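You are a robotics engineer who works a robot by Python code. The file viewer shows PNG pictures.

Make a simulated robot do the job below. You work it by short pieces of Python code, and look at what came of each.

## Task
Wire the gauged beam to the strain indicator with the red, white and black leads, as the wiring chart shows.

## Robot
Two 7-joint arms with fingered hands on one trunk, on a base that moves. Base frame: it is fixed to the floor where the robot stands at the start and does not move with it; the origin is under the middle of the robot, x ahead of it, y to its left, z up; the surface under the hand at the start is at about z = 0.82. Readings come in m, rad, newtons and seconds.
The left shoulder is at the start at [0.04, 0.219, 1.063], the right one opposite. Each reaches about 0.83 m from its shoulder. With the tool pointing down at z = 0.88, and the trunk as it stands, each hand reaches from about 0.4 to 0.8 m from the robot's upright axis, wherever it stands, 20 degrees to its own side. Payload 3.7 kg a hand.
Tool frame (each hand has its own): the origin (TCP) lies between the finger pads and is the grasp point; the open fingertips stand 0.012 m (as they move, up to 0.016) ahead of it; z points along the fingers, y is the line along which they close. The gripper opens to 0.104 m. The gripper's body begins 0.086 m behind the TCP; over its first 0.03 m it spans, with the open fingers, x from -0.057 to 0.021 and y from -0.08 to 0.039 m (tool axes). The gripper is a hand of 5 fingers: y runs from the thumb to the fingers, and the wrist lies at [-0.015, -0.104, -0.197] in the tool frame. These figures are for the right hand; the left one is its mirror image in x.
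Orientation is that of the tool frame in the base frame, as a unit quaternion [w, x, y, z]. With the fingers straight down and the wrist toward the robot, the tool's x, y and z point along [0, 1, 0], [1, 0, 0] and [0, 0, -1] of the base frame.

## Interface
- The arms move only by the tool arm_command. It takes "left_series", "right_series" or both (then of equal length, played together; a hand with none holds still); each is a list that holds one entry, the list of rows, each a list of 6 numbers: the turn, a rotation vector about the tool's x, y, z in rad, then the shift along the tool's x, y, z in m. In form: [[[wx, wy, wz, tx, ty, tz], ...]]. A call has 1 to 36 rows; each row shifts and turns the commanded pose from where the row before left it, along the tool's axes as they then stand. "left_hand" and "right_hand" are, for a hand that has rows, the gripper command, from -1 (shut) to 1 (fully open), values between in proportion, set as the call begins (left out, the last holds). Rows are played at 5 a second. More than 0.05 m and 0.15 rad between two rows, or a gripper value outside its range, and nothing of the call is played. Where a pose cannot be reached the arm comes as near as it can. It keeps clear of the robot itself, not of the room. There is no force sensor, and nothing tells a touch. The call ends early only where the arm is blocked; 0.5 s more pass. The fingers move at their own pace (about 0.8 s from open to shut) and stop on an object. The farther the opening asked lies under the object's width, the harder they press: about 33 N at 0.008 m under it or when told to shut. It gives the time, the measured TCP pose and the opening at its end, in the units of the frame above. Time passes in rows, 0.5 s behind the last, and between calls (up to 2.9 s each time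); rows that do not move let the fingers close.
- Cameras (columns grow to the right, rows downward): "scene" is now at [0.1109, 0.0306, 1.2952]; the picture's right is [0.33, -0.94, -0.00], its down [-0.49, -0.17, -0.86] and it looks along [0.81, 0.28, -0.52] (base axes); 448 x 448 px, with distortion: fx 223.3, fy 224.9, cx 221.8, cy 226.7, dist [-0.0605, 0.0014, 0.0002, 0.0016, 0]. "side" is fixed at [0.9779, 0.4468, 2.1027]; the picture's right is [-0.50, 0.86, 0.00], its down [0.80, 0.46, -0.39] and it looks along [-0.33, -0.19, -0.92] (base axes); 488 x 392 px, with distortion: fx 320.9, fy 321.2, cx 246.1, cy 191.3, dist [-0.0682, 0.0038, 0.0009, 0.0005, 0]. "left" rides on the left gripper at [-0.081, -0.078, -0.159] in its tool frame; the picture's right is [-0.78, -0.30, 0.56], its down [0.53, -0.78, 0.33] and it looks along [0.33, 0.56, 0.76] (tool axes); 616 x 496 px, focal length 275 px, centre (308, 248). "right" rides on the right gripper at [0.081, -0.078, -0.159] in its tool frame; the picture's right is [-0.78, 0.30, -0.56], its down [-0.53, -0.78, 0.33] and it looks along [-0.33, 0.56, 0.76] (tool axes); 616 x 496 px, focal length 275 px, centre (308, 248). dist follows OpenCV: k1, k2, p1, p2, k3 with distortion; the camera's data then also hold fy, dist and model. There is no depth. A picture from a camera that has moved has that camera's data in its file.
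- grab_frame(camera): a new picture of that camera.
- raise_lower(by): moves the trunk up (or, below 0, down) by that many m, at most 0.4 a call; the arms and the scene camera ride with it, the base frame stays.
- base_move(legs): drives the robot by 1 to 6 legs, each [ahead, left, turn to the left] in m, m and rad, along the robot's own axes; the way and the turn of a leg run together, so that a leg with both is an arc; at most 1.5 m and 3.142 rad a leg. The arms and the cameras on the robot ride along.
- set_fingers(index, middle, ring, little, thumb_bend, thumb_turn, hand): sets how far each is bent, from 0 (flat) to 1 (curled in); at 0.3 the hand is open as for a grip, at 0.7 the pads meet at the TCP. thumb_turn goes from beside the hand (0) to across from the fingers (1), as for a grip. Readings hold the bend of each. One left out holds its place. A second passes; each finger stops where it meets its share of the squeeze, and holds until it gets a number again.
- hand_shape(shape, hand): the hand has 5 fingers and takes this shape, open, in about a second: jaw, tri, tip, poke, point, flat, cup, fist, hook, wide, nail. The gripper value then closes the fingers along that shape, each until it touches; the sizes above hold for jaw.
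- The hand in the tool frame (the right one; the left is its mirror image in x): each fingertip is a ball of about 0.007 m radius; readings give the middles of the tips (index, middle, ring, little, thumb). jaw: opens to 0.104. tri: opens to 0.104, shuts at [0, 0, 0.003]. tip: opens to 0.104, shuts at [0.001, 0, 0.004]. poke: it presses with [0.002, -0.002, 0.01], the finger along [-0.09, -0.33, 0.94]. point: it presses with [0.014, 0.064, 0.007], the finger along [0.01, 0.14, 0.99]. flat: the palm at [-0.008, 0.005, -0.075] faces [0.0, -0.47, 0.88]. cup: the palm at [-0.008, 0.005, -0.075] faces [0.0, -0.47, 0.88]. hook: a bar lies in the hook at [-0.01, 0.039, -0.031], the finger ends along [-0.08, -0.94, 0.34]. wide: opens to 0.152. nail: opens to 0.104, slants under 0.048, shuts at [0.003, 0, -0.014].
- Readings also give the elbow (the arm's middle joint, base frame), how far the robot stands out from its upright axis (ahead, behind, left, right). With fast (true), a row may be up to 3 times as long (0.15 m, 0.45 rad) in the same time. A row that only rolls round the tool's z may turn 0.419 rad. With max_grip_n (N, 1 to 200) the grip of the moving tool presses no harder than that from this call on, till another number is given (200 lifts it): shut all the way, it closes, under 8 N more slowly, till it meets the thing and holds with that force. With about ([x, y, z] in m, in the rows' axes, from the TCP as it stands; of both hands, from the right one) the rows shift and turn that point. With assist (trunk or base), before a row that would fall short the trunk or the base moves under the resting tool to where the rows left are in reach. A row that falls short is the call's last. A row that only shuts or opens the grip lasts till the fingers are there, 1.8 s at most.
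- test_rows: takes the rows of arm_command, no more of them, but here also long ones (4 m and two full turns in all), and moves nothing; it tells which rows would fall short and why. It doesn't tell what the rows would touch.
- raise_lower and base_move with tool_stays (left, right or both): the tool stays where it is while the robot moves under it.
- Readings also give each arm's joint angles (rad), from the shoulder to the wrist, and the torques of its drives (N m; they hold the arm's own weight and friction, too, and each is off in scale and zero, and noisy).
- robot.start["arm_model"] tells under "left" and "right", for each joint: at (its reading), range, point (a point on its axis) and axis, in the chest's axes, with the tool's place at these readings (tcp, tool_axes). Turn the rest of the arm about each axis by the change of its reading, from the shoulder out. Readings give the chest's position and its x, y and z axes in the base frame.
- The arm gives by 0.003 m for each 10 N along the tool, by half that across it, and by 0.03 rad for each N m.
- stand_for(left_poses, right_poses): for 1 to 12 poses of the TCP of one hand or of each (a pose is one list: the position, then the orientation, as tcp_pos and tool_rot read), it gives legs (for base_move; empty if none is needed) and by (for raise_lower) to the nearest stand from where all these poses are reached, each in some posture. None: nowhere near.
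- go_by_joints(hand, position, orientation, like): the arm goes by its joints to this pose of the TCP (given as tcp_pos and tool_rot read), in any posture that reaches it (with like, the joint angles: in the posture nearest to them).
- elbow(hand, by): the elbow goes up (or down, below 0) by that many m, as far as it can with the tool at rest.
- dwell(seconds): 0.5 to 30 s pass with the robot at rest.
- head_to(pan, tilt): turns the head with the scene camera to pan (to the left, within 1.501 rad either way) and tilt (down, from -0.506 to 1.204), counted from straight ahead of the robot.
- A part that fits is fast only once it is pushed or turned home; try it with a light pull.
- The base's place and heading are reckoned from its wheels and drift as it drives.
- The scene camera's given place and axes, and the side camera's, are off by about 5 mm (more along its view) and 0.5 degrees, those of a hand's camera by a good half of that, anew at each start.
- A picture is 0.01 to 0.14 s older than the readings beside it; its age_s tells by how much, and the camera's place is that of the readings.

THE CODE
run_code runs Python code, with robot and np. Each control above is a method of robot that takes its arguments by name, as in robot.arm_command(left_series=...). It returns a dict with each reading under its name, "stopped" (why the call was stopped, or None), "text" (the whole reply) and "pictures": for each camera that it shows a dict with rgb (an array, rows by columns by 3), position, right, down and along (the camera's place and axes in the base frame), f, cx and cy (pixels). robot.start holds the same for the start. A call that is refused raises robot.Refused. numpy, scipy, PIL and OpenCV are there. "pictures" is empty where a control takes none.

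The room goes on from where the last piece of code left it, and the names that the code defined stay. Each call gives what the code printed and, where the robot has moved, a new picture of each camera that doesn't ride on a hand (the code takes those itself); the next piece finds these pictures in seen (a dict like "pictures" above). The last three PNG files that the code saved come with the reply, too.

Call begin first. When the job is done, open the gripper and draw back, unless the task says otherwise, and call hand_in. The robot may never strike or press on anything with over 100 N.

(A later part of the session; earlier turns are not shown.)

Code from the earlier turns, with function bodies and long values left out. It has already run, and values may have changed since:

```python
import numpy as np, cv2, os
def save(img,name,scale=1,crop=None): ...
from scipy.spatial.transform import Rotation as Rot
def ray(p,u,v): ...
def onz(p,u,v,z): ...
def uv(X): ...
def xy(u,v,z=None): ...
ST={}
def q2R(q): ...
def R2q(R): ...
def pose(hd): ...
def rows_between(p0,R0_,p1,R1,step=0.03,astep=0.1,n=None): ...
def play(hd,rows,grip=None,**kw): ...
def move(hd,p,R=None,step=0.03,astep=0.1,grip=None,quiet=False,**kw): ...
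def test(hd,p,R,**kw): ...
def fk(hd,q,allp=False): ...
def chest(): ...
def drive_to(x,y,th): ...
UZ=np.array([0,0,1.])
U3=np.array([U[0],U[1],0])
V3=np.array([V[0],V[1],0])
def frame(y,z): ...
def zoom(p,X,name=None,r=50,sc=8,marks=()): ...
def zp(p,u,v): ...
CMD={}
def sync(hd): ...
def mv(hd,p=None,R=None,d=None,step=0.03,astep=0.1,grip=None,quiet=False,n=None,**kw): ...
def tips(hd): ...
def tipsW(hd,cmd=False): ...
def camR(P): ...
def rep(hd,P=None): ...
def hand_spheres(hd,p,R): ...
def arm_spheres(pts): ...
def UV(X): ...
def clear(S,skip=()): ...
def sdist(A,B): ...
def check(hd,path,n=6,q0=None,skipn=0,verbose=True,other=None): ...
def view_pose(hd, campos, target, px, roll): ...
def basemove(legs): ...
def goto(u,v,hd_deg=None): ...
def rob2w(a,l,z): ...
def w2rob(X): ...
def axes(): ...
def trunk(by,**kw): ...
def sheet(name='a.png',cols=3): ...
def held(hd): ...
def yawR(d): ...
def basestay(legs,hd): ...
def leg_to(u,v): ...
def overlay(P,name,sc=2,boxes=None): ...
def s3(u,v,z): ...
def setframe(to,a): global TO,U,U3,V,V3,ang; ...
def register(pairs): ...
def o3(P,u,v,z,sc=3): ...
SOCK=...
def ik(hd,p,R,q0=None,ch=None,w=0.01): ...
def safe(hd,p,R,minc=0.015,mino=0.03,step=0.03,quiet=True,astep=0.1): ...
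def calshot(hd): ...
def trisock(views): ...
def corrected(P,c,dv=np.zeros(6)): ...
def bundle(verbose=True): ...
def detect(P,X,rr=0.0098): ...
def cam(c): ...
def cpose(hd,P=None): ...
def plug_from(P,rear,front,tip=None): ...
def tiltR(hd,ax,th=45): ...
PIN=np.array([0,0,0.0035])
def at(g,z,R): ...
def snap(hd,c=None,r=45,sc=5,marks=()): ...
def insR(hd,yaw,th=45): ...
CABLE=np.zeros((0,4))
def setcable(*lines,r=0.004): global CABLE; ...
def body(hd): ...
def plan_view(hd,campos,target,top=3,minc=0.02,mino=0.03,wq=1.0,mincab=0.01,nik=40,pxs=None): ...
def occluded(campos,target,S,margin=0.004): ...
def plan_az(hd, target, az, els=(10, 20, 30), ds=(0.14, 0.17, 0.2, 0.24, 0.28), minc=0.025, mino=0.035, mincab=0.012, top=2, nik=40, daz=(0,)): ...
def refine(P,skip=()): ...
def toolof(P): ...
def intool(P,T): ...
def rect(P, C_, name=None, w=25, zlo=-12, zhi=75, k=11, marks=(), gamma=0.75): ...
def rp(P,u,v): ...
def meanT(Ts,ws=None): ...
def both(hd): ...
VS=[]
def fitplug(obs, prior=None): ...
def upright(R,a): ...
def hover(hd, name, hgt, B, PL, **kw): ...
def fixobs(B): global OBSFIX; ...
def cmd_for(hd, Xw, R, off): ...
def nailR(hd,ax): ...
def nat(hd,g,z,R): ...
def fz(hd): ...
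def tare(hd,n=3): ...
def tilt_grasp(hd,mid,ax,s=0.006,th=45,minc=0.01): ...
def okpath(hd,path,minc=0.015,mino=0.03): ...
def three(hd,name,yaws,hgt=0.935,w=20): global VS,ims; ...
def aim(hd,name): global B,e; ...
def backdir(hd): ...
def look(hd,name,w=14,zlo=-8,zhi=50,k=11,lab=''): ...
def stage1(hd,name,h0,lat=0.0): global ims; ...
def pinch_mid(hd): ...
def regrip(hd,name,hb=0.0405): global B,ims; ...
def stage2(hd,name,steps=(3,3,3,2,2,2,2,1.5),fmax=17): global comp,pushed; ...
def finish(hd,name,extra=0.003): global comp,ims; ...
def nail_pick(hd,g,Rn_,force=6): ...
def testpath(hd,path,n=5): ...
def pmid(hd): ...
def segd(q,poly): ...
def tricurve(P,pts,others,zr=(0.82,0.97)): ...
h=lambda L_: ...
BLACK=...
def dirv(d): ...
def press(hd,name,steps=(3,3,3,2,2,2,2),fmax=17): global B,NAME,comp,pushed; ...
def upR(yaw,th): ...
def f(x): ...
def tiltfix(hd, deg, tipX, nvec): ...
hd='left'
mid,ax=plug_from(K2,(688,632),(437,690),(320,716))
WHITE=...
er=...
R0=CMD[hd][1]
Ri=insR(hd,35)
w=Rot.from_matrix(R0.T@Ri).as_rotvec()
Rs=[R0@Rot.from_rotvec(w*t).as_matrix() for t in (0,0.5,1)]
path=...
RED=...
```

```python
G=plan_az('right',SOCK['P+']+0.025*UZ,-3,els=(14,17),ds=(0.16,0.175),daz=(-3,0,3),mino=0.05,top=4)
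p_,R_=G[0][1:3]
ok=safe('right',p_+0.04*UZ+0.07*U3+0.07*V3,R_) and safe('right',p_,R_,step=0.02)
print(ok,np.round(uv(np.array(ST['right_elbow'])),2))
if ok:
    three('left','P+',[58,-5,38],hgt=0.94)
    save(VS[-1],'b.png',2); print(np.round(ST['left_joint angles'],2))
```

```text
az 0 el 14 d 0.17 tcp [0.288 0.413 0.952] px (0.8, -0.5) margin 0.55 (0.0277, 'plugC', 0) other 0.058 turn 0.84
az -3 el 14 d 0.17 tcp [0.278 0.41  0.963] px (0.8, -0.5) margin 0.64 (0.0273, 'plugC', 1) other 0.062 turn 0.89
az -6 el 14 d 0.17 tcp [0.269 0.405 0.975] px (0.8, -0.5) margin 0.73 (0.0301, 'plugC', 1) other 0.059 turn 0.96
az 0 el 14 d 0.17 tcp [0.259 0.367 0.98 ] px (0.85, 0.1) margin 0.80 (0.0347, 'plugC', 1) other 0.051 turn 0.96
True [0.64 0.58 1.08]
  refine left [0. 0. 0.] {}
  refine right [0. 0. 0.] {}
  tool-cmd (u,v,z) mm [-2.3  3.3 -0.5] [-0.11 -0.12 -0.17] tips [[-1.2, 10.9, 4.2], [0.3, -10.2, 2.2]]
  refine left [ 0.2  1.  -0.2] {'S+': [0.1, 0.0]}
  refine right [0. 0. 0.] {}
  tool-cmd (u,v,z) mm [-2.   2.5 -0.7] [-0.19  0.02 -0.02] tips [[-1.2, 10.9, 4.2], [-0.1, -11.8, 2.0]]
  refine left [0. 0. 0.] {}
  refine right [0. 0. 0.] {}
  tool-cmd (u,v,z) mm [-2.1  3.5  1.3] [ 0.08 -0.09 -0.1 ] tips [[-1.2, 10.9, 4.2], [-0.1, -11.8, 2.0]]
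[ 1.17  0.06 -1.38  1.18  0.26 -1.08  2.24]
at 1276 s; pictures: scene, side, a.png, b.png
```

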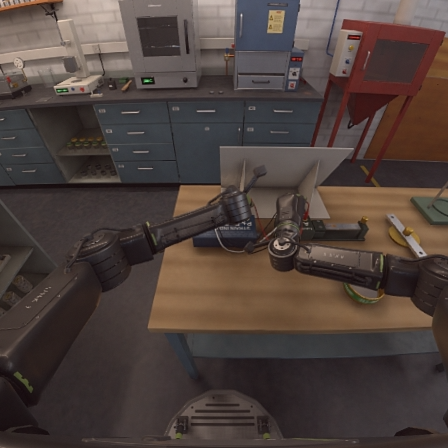

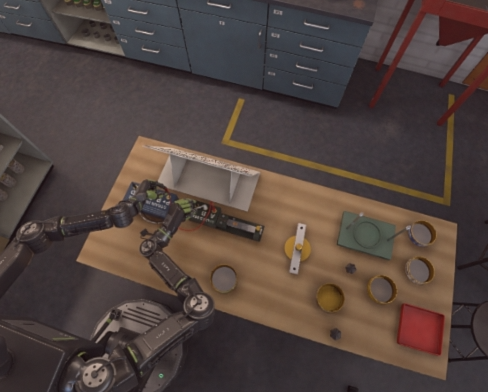

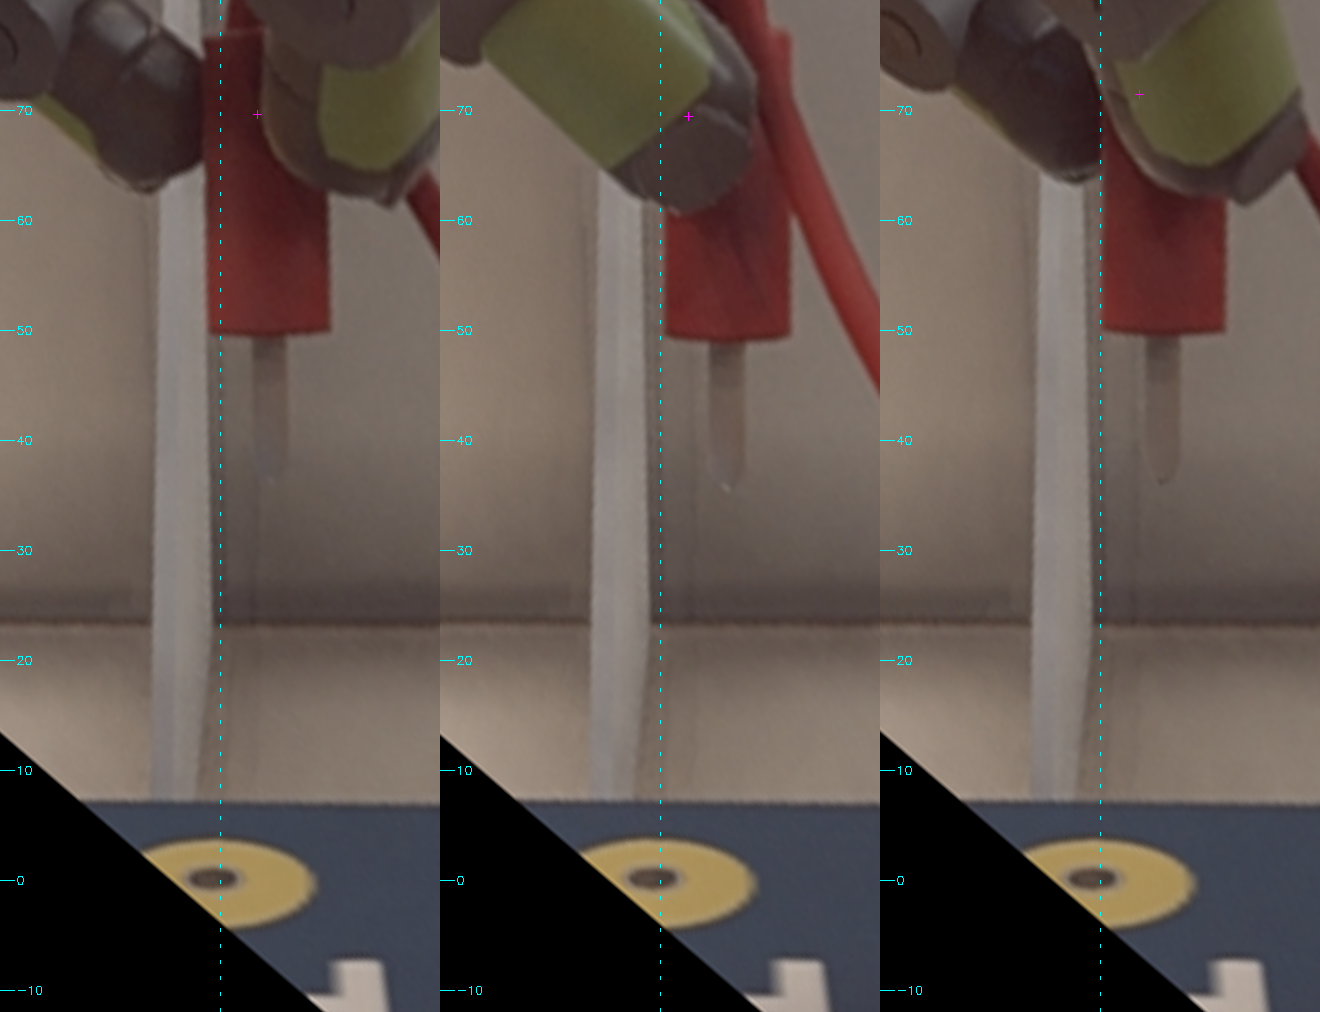

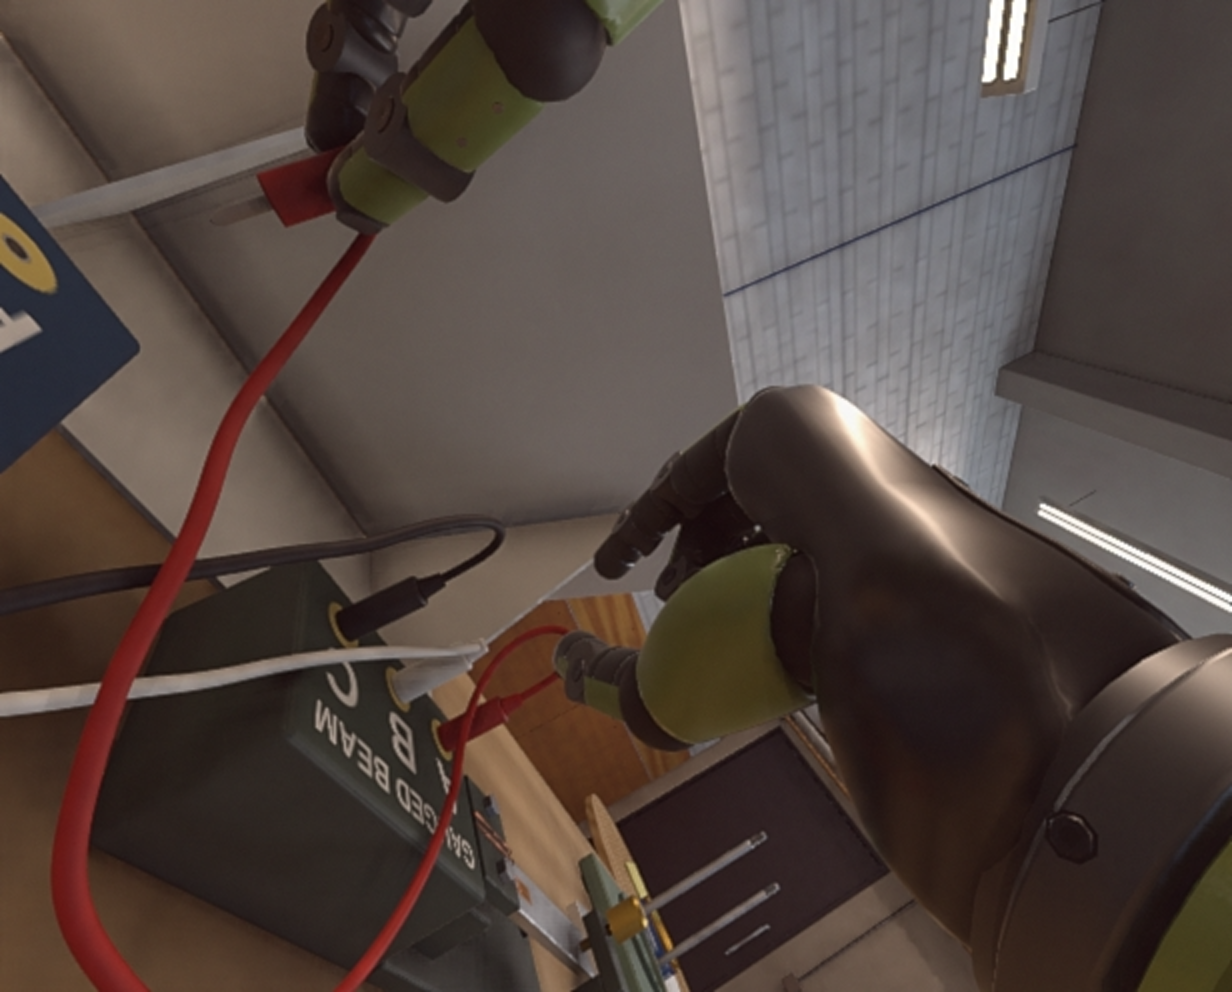

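```python
p,R=CMD['right']; pn=p-0.016*V3+0.006*U3
check('right',[(pn,R)]); print(sdist(hand_spheres('right',pn,R),CABLE))
if okpath('right',[(pn,R)]):
    mv('right',pn,R,step=0.01,quiet=True)
    three('left','P+',[58,-5,38],hgt=0.937)
```

```text
leg: clear (0.0279, 'plugC', 0) other 0.048 ikerr 0.0000 margin 0.53 q [ 1.04  0.58 -1.55  1.65 -0.51 -1.47  1.24]
0.020997911345161418
skip yaw 58 ((0.0477, 'plugS-', 5), 0.009720218471930907, np.float64(1.4659815920133994e-05), np.float64(0.2626815051951079))
  refine left [ 1.1 -0.4 -0.2] {'S+': [-0.0, 0.1]}
  refine right [ 0.1 -0.1 -0.1] {'P+': [-0.0, 0.0]}
  tool-cmd (u,v,z) mm [-2.1  2.4 -1.4] [-0.23 -0.02  0.27] tips [[-0.9, 9.4, 3.6], [-0.1, -11.8, 2.0]]
  refine left [0. 0. 0.] {}
  refine right [ 0.1 -0.1 -0.1] {'P+': [-0.0, 0.0]}
  tool-cmd (u,v,z) mm [-1.8  3.2  0.2] [-0.15  0.01  0.27] tips [[-0.9, 9.4, 3.6], [-0.1, -11.8, 2.0]]
at 1285 s; pictures: scene, side, a.png
```

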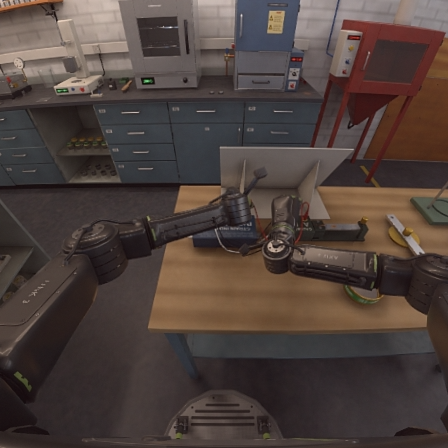

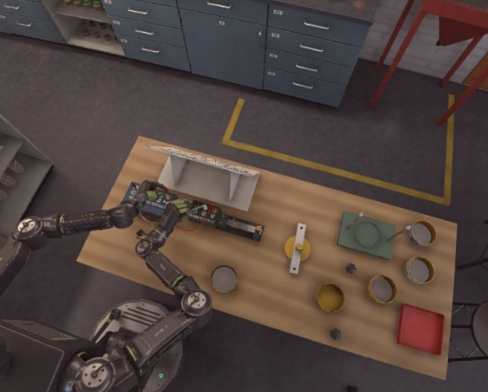

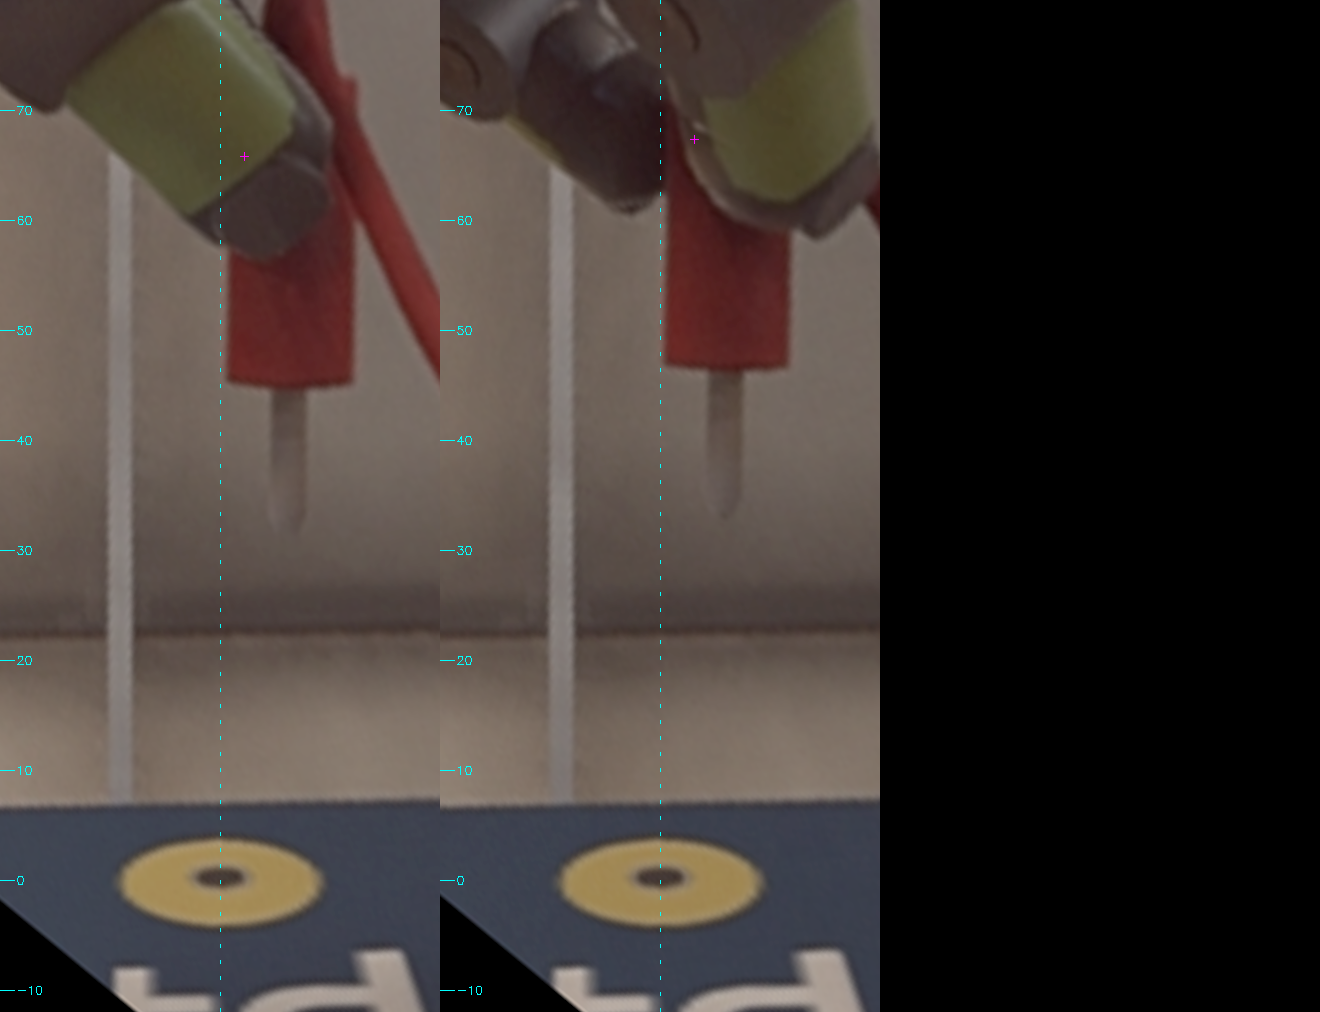

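```python
PL=fitplug([(VS[0],(287,539),(290,383),-0.8),(VS[1],(285,521),(287,365),-0.6)])
R=CMD[hd][1]; r=check(hd,[(at(SOCK['P+'],0.91,R),R),(at(SOCK['P+'],0.893,R),R)])
if min(a[1] for a in r)>0.018:
    hover(hd,'P+',0.008,VS[1],PL,step=0.006,astep=0.03)
    aim(hd,'P+'); zoom(cam(hd),(320,322),'b.png',r=70,sc=5)
```

```text
tip in tool [22.  -0.  31.3] axis [ 0.7148 -0.0008  0.6994] res [-0.   0.  -0.2  0.9 -0.1  0.1 -1.2 -0.   0.2  0.1]
  leg: clear (0.0314, 'plugS-', 9) other 0.033 ikerr 0.0000 margin 0.45 q [ 1.12  0.05 -1.39  1.12  0.2  -1.02  2.27]
  leg: clear (0.0161, 'ind', 5) other 0.019 ikerr 0.0000 margin 0.43 q [ 1.05  0.03 -1.31  1.08  0.12 -1.    2.22]
left cmd [ 0.6836 -0.1075  0.9153] err mm [-2.3  2.9  0.4] deg [-0.2 -0.   0.3] w 0.0102
  refine left [0. 0. 0.] {}
  refine right [ 0.  -0.  -0.1] {'P+': [-0.0, 0.0]}
  tool-cmd (u,v,z) mm [-1.6  3.1 -0. ] [-0.24 -0.02  0.27] tips [[-0.9, 9.4, 3.6], [-0.1, -11.8, 2.0]]
tip - socket (u,v,z) [ 0.0002 -0.0002  0.0078] axis [ 0.0005 -0.0016 -1.    ]
b.png origin 250 252 scale 5
at 1286 s; pictures: scene, side, a.png, b.png
```

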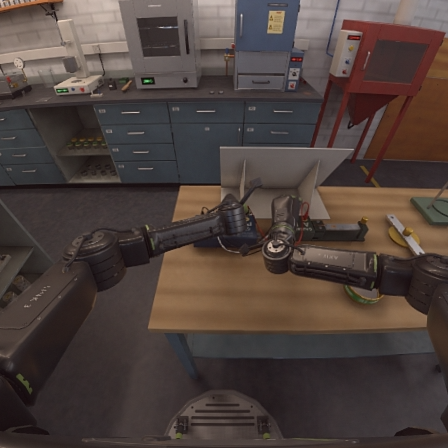

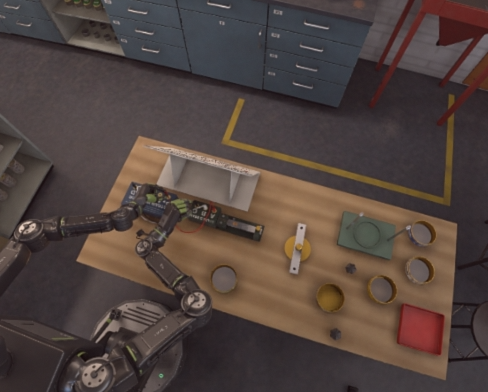

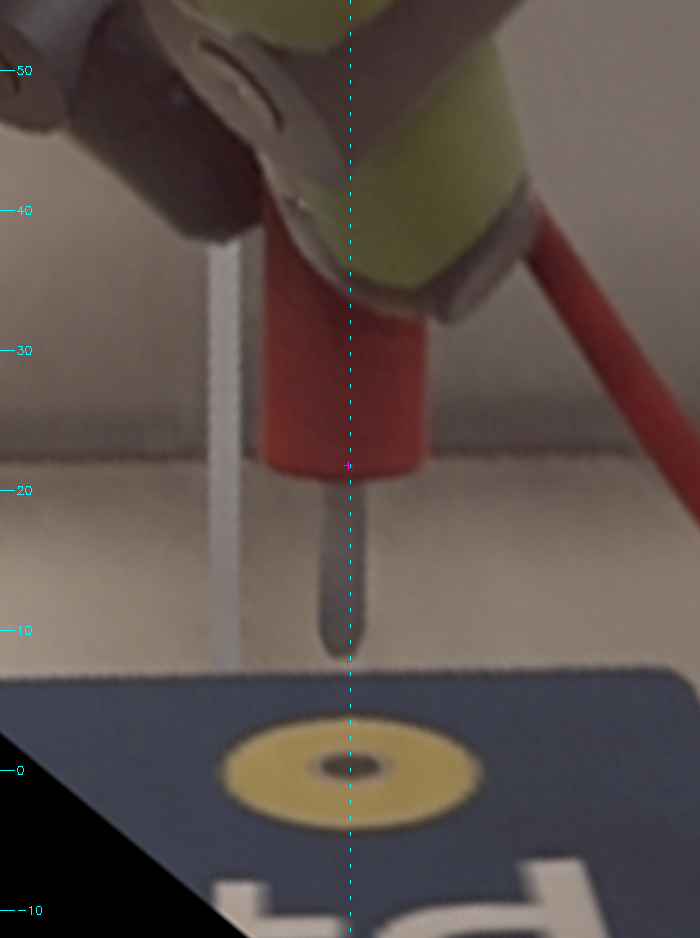

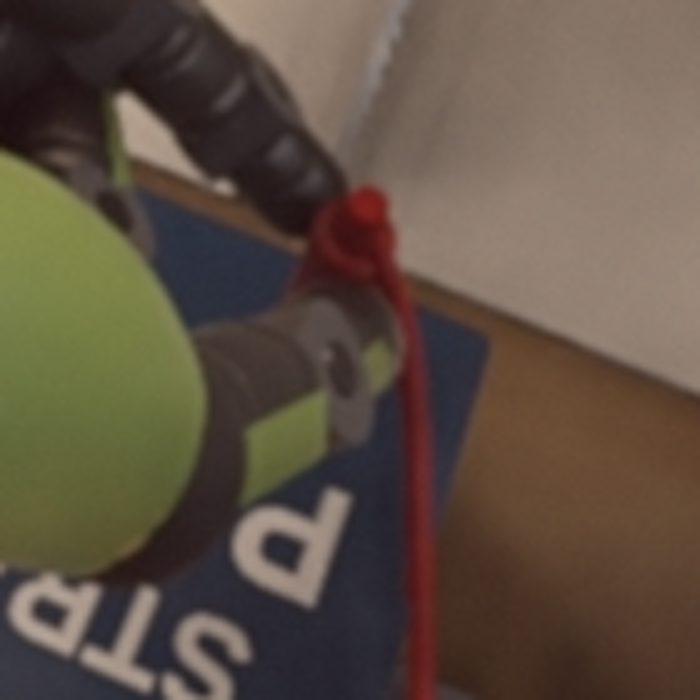

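```python
stage1(hd,'P+',0.0078,lat=0.0006)
```

```text
1.0 err uvz [-0.7  2.8  0.2] tips [[-0.9, 9.4, 3.6], [-0.1, -11.8, 2.0]] F [-0.9 -0.2 -0.5]
-1.0 err uvz [-2.4  2.3 -0.7] tips [[-0.9, 9.4, 3.6], [-0.1, -11.8, 2.0]] F [ 0.1 -0.2 -0. ]
-3.0 err uvz [-2.7  1.7  0.3] tips [[-0.9, 9.4, 3.6], [-0.1, -11.8, 2.0]] F [ 1.4 -0.6  1.6]
-5.0 err uvz [-2.4  3.2  1.6] tips [[-0.9, 9.4, 3.6], [0.5, -11.0, 2.4]] F [-0.6 -0.2  1.4]
-7.0 err uvz [-1.9  0.7 -0.4] tips [[-1.7, 8.3, 3.4], [0.4, -8.9, 2.4]] F [-0.7 -0.3 -0.4]
-9.0 err uvz [-2.   2.4  0.9] tips [[-2.4, 7.7, 2.7], [0.2, -9.0, 0.8]] F [-0.8  0.  -0.1]
-10.5 err uvz [-2.1  2.6 -0.1] tips [[-2.4, 7.7, 2.7], [-0.3, -8.1, 2.3]] F [-0.  -0.2  0.7]
at 1293 s; pictures: scene, side, a.png
```

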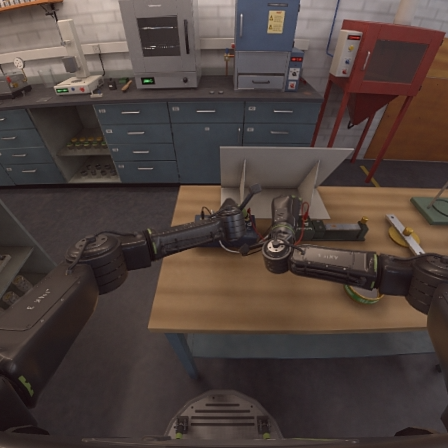

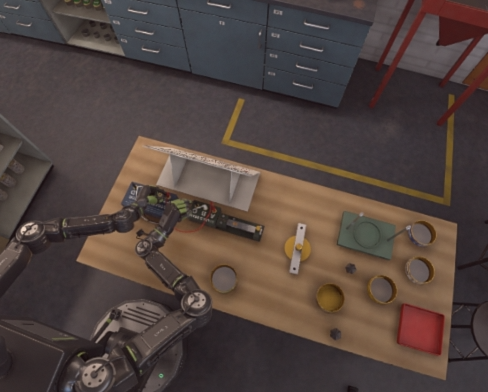

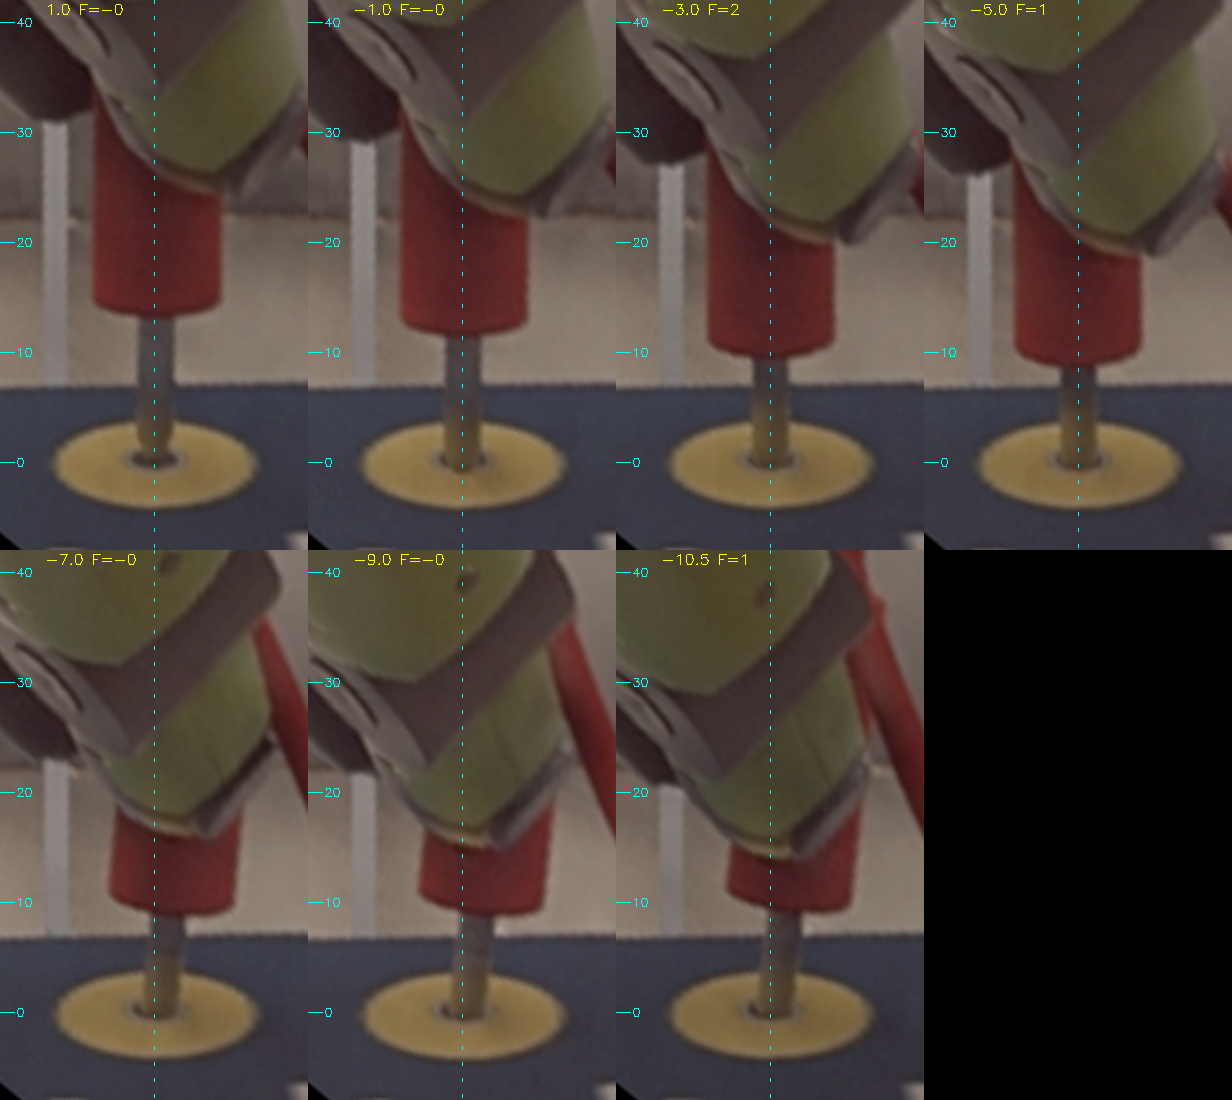

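```python
B,d=pmid(hd); print(np.round(d,1))
p,R=B['T']; rect(B,SOCK['P+'],'a.png',w=25,zhi=60,k=13,marks=[p+R@tips(hd)[0],p+R@tips(hd)[4]])
A_=B['own']; zoom(A_,(320,312),'b.png',r=45,sc=9,marks=[SOCK['P+']+h_*UZ for h_ in (0,0.0383,0.0473)]);
```

```text
refine left [0. 0. 0.] {}
  refine right [0. 0. 0.] {}
  tool-cmd (u,v,z) mm [-1.8  1.8  0.4] [-0.35 -0.05  0.31] tips [[-2.4, 7.7, 2.7], [-0.3, -8.1, 2.3]]
[ 3.1 -4.4 26.7]
b.png origin 275 267 scale 9
at 1293 s; pictures: a.png, b.png
```

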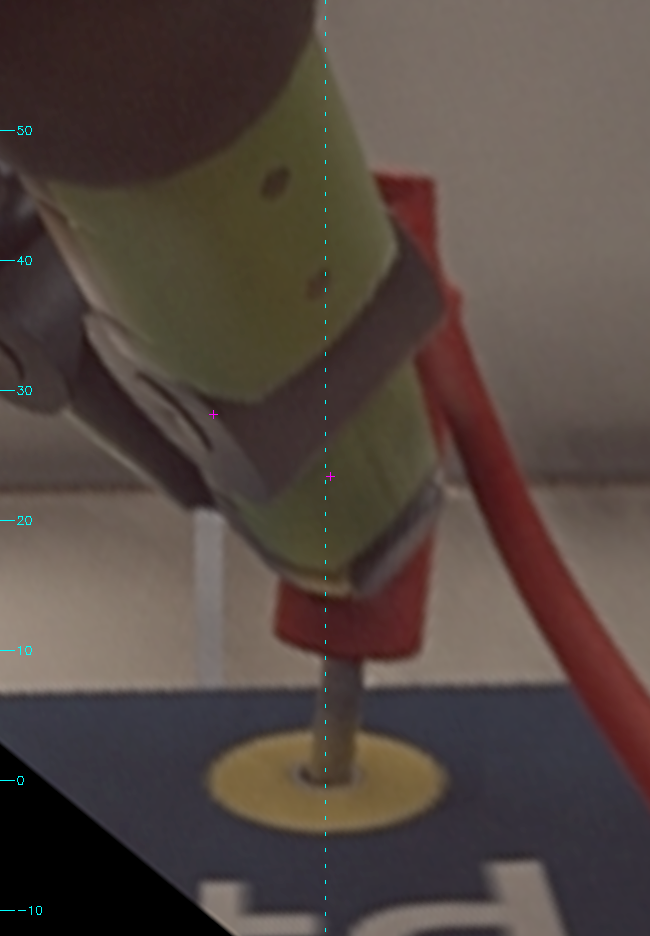

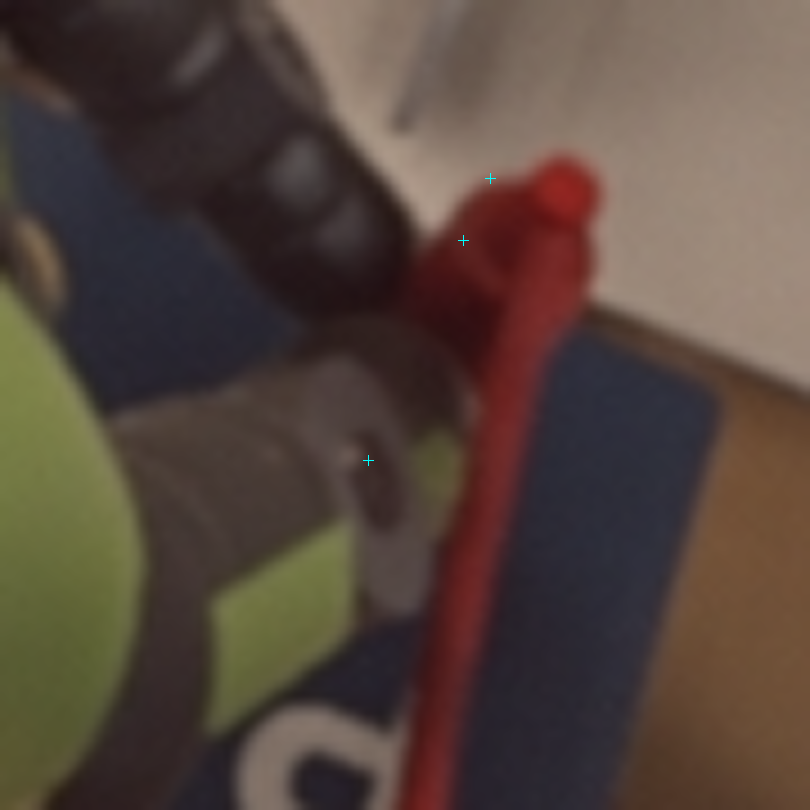

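```python
p0,R0=CMD[hd]; c=p0+R0@PIN; Y=yawR(-14); pn=c+Y@(p0-c)+0.001*UZ; Rn_=Y@R0
r=check(hd,[(pn,Rn_)],skipn=2,n=2); print(sdist(hand_spheres(hd,pn,Rn_),CABLE[:-25]))
ims=[]
mv(hd,grip=-0.66,n=4,quiet=True); look(hd,'P+',w=20,zhi=55,lab='open')
if r[0][0][0]>0.006: mv(hd,pn,Rn_,astep=0.04,quiet=True)
B,d=pmid(hd); print(np.round(d,1))
p,R=B['T']; ims.append(rect(B,SOCK['P+'],w=20,zlo=-8,zhi=55,k=11,marks=[p+R@tips(hd)[0],p+R@tips(hd)[4]])); sheet(cols=2)
A_=B['own']; zoom(A_,(320,312),'b.png',r=45,sc=9,marks=[SOCK['P+']+h_*UZ for h_ in (0,0.0383,0.0473)]);
```

```text
leg: clear (0.0061, 'plugS-', 7) other 0.032 ikerr 0.0000 margin 0.53 q [ 1.18  0.17 -1.53  1.15  0.37 -0.72  2.16]
0.005556625563046462
open err uvz [-2.3  2.9 -0.3] tips [[-0.3, 16.6, 3.9], [0.3, -17.1, 3.0]] F [-0.5  0.3 -0.1]
  refine left [0. 0. 0.] {}
  refine right [0. 0. 0.] {}
  tool-cmd (u,v,z) mm [-2.2  1.8 -1. ] [-0.04  0.15  0.05] tips [[-0.3, 16.6, 3.9], [0.3, -17.1, 3.0]]
[ 2.9 -4.6 24.8]
b.png origin 275 267 scale 9
at 1296 s; pictures: scene, side, a.png, b.png
```

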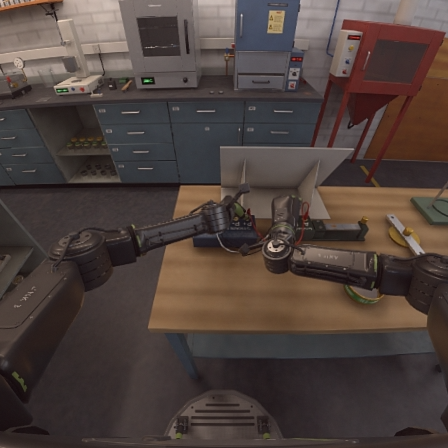

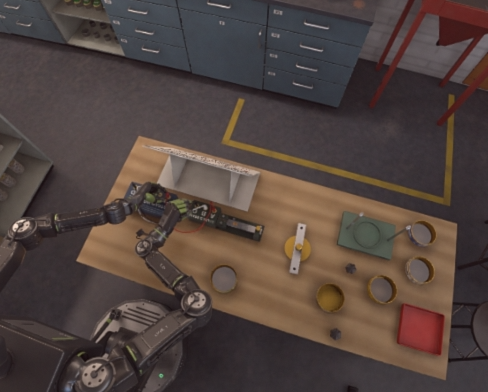

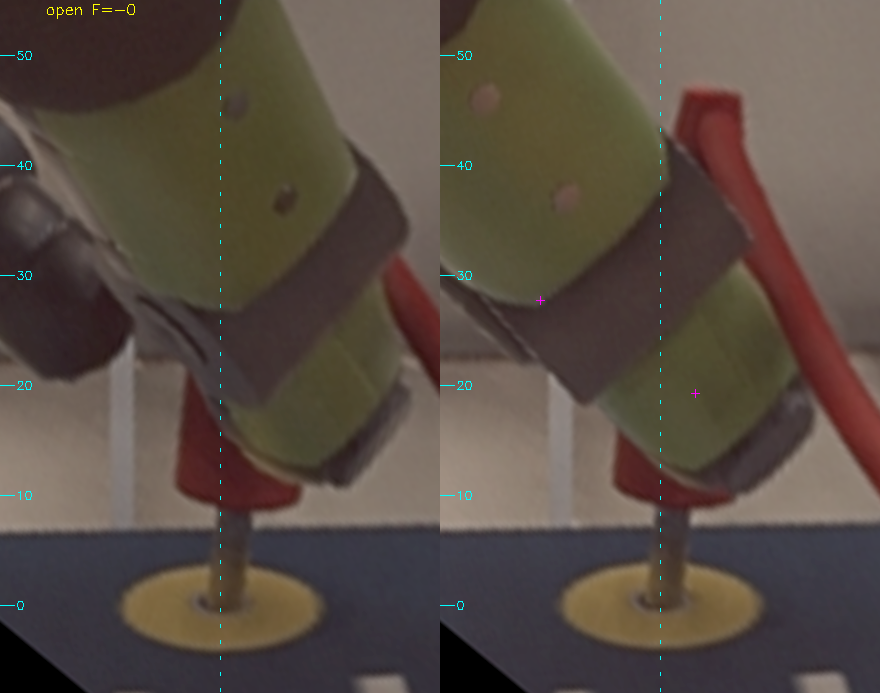

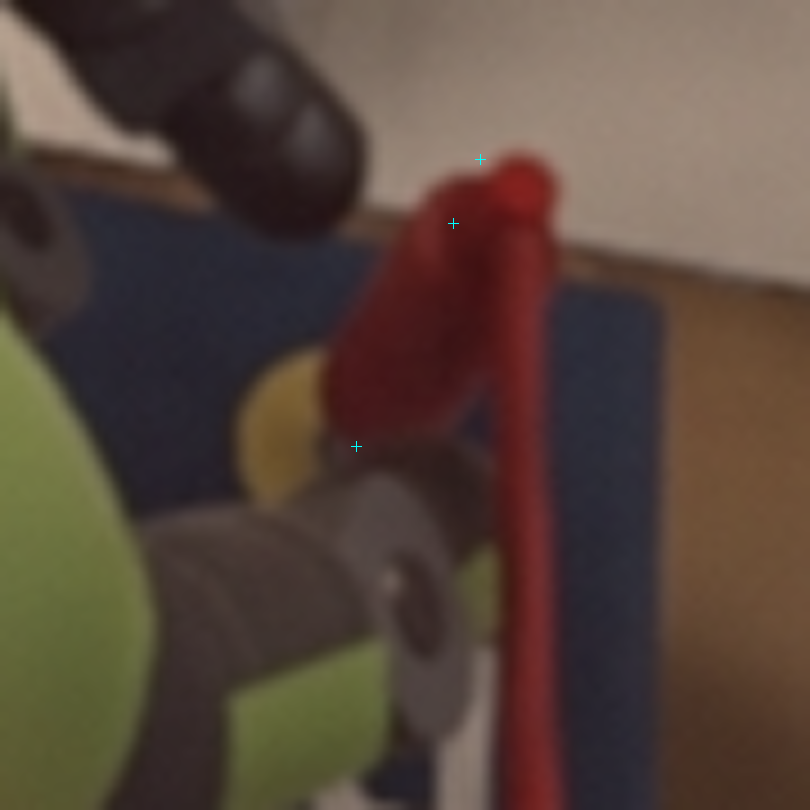

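```python
def rectray(B,px):
    C_,e_,w,zhi,k=B['_r']; X=C_+e_*(px[0]/k-w)/1000+UZ*(zhi-px[1]/k)/1000; d=X-B['position']; return B['position'],d/np.linalg.norm(d)
def meet(*rays):
    A=np.zeros((3,3)); b=np.zeros(3)
    for o,d in rays: d=d/np.linalg.norm(d); M=np.eye(3)-np.outer(d,d); A+=M; b+=M@o
    X=np.linalg.solve(A,b); return X,[round(1000*np.linalg.norm(np.cross(X-o,d/np.linalg.norm(d))),1) for o,d in rays]
TOP,res=meet(rectray(B,(272,96)),ray(*zp(A_,522,187))); print(np.round((uv(TOP)-uv(SOCK['P+']))*1000,1),res)
hz=0.030; base=SOCK['P+']-0.001*UZ; tgt=base+(TOP-base)*(hz+0.001)/(TOP[2]-base[2])
p,R=B['T']; pm=p+R@np.array([-0.0005,-0.0003,0.0035]); print('move',np.round((uv(tgt)-uv(pm))*1000,1))
p0,R0=CMD[hd]; Y=yawR(-7); c=p0+R0@PIN
p1=c+Y@(p0-c)+(tgt-pm)[2]*UZ; R1=Y@R0; p2=c+Y@(p0-c)+(tgt-pm)
r=check(hd,[(p1,R1),(p2,R1)],skipn=2,n=2)
if min(a[0][0] for a in r)>0.004:
    mv(hd,p1,R1,step=0.004,astep=0.04,quiet=True); mv(hd,p2,R1,step=0.003,quiet=True)
    B,d=pmid(hd); print(np.round(d,1))
    p,R=B['T']; rect(B,SOCK['P+'],'a.png',w=20,zlo=-8,zhi=55,k=11,marks=[p+R@tips(hd)[0],p+R@tips(hd)[4]])
    A_=B['own']; zoom(A_,(320,312),'b.png',r=45,sc=9,marks=[SOCK['P+'],tgt,TOP]);
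```

```text
[ 0.9  4.  46.3] [np.float64(0.7), np.float64(0.7)]
move [-2.2  6.9  4.9]
  leg: clear (0.0026, 'plugS-', 7) other 0.055 ikerr 0.0000 margin 0.58 q [ 1.22  0.19 -1.58  1.12  0.51 -0.58  2.01]
  leg: clear (0.0046, 'plugS-', 7) other 0.061 ikerr 0.0000 margin 0.57 q [ 1.22  0.17 -1.56  1.1   0.52 -0.58  2.  ]
at 1296 s; pictures: none, as the robot has not moved
```

```python
R1=R0; p1=p0+(tgt-pm)[2]*UZ; p2=p0+(tgt-pm)
r=check(hd,[(p1,R1),(p2,R1)],skipn=2,n=2)
mv(hd,p1,R1,step=0.004,quiet=True); mv(hd,p2,R1,step=0.003,quiet=True)
B,d=pmid(hd); print(np.round(d,1))
p,R=B['T']; rect(B,SOCK['P+'],'a.png',w=20,zlo=-8,zhi=55,k=11,marks=[p+R@tips(hd)[0],p+R@tips(hd)[4]])
A_=B['own']; zoom(A_,(320,312),'b.png',r=45,sc=9,marks=[SOCK['P+'],tgt,TOP]);
```

```text
leg: clear (0.0073, 'plugS-', 7) other 0.047 ikerr 0.0000 margin 0.57 q [ 1.18  0.17 -1.52  1.16  0.37 -0.74  2.15]
  leg: clear (0.0102, 'plugS-', 7) other 0.046 ikerr 0.0000 margin 0.55 q [ 1.17  0.14 -1.5   1.13  0.37 -0.74  2.13]
  refine left [0. 0. 0.] {}
  refine right [0. 0. 0.] {}
  tool-cmd (u,v,z) mm [-3.   2.8 -0.7] [-0.03  0.15  0.  ] tips [[-0.3, 16.6, 3.9], [0.3, -17.1, 3.0]]
[-0.1  3.2 30. ]
b.png origin 275 267 scale 9
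at 1298 s; pictures: scene, side, a.png, b.png
```

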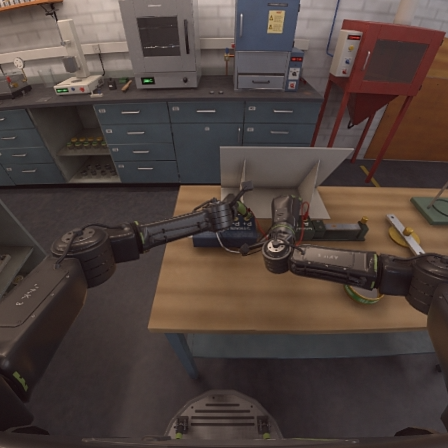

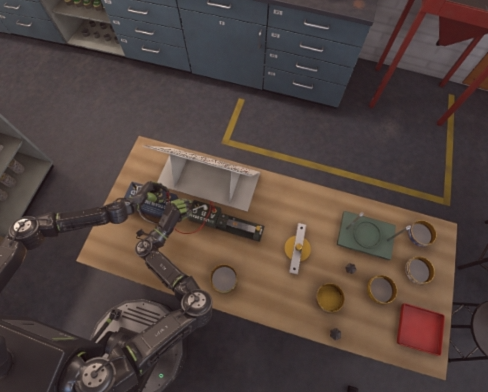

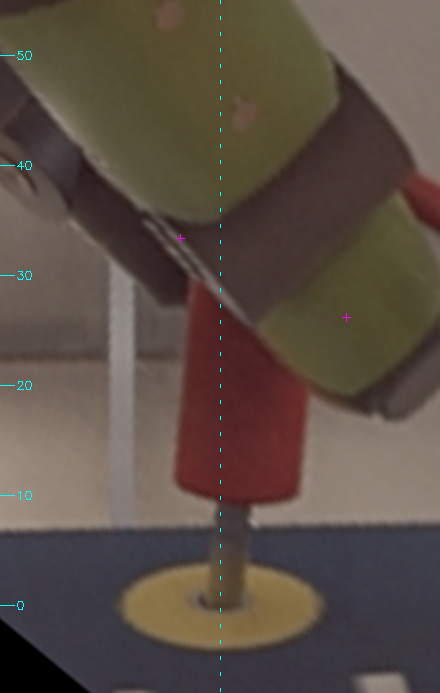

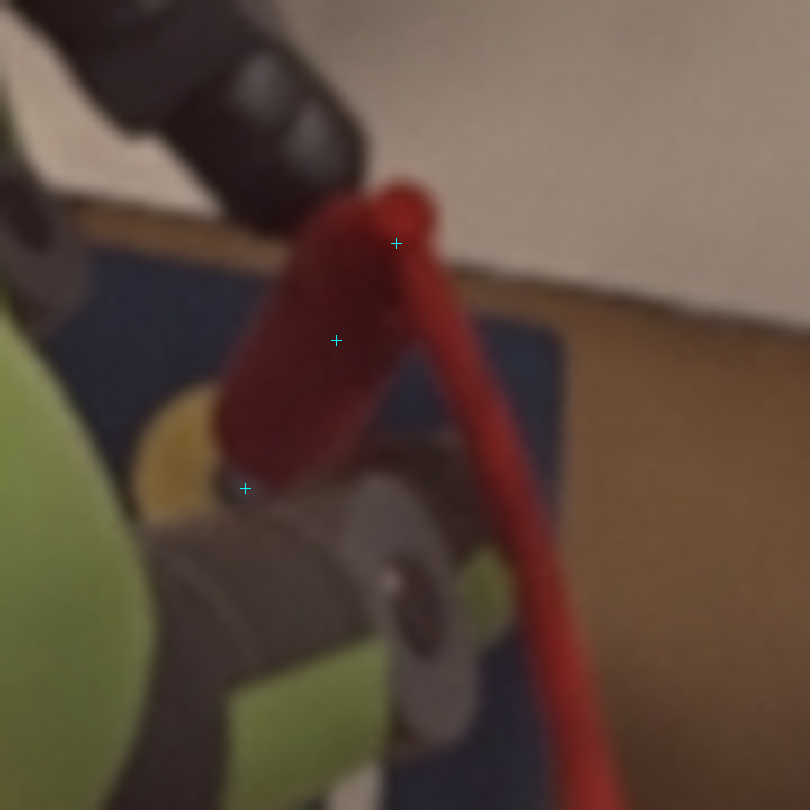

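```python
ims=[]; tare(hd)
mv(hd,grip=-1,max_grip_n=8,n=6,quiet=True); look(hd,'P+',lab='shut',zhi=42); B,d=pmid(hd); print(np.round(d,1),held(hd))
mv(hd,d=-0.0028*V3,step=0.002,quiet=True); look(hd,'P+',lab='upright',zhi=42); B,d=pmid(hd); print(np.round(d,1),held(hd))
sheet(cols=2); zoom(B['own'],(320,312),'b.png',r=45,sc=9);
```

```text
shut err uvz [-3.   2.2 -0.4] tips [[-1.4, 9.8, 3.6], [-0.4, -11.8, 2.6]] F [-0.2 -0.4  0.4]
  refine left [0. 0. 0.] {}
  refine right [0. 0. 0.] {}
  tool-cmd (u,v,z) mm [-3.   2.4 -0.5] [-0.09  0.19  0.04] tips [[-1.4, 9.8, 3.6], [-0.4, -11.8, 2.6]]
[ 0.4  3.5 31.1] True
upright err uvz [-2.9  4.4  1.7] tips [[-1.4, 9.8, 3.6], [-0.4, -11.8, 2.6]] F [-1.5  0.6  1. ]
  refine left [0. 0. 0.] {}
  refine right [0. 0. 0.] {}
  tool-cmd (u,v,z) mm [-2.9  3.8  0.8] [-0.11  0.2   0.04] tips [[-1.4, 9.8, 3.6], [-0.4, -11.8, 2.6]]
[ 0.6  2.1 32.4] True
b.png origin 275 267 scale 9
at 1301 s; pictures: scene, side, a.png, b.png
```

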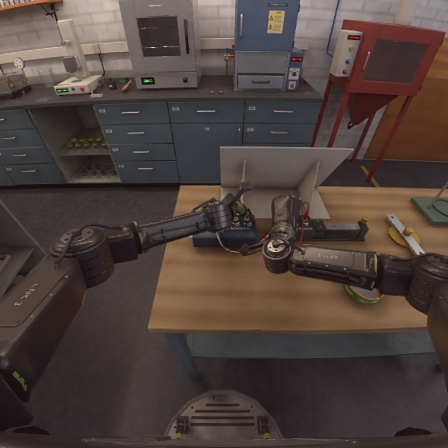

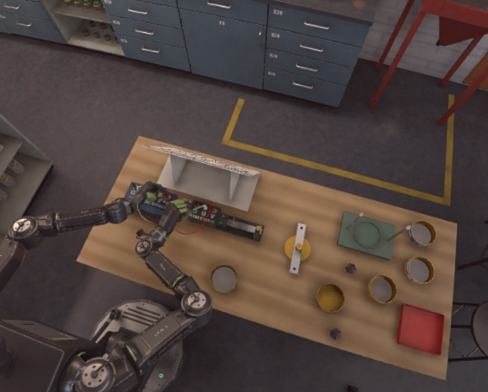

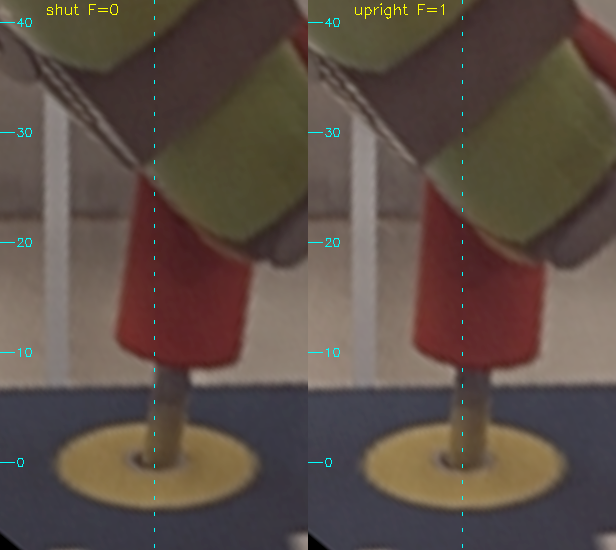

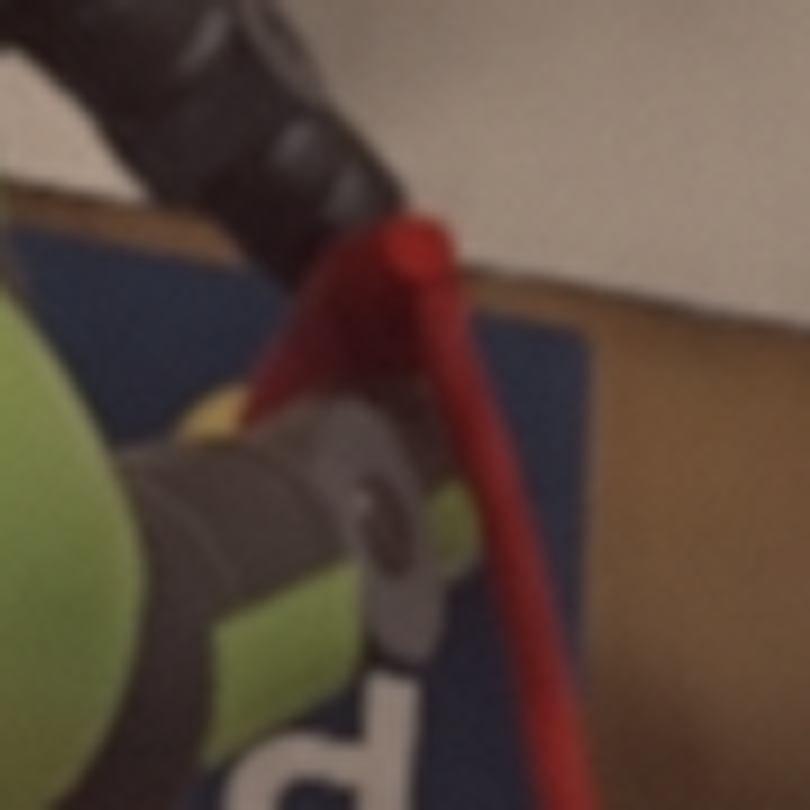

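```python
A_=B['own']; T2=onz(*zp(A_,415,250),SOCK['P+'][2]+0.0463); print(np.round((uv(T2)-uv(SOCK['P+']))*1000,1))
off=T2-SOCK['P+']; off[2]=0
du=-0.6*(off@U3)*31/46
ims=[]; mv(hd,d=-0.0024*V3+np.clip(du,-0.0015,0.0015)*U3,step=0.002,quiet=True); look(hd,'P+',lab='upright',zhi=42); B,d=pmid(hd); print(np.round(d,1),held(hd))
sheet(cols=1); A_=B['own']; zoom(A_,(320,312),'b.png',r=45,sc=9,marks=[SOCK['P+']+h_*UZ for h_ in (0,0.0463)]);
```

```text
[ 1.1  2.9 46.3]
upright err uvz [-2.8  1.6  0.3] tips [[-1.8, 11.1, 4.3], [-0.4, -11.8, 2.6]] F [-1.   1.1  0.1]
  refine left [0. 0. 0.] {}
  refine right [0. 0. 0.] {}
  tool-cmd (u,v,z) mm [-2.   2.3  0.3] [-0.01  0.14  0.03] tips [[-1.8, 11.1, 4.3], [-0.4, -11.8, 2.6]]
[ 0.3 -1.7 31.8] True
b.png origin 275 267 scale 9
at 1302 s; pictures: scene, side, a.png, b.png
```

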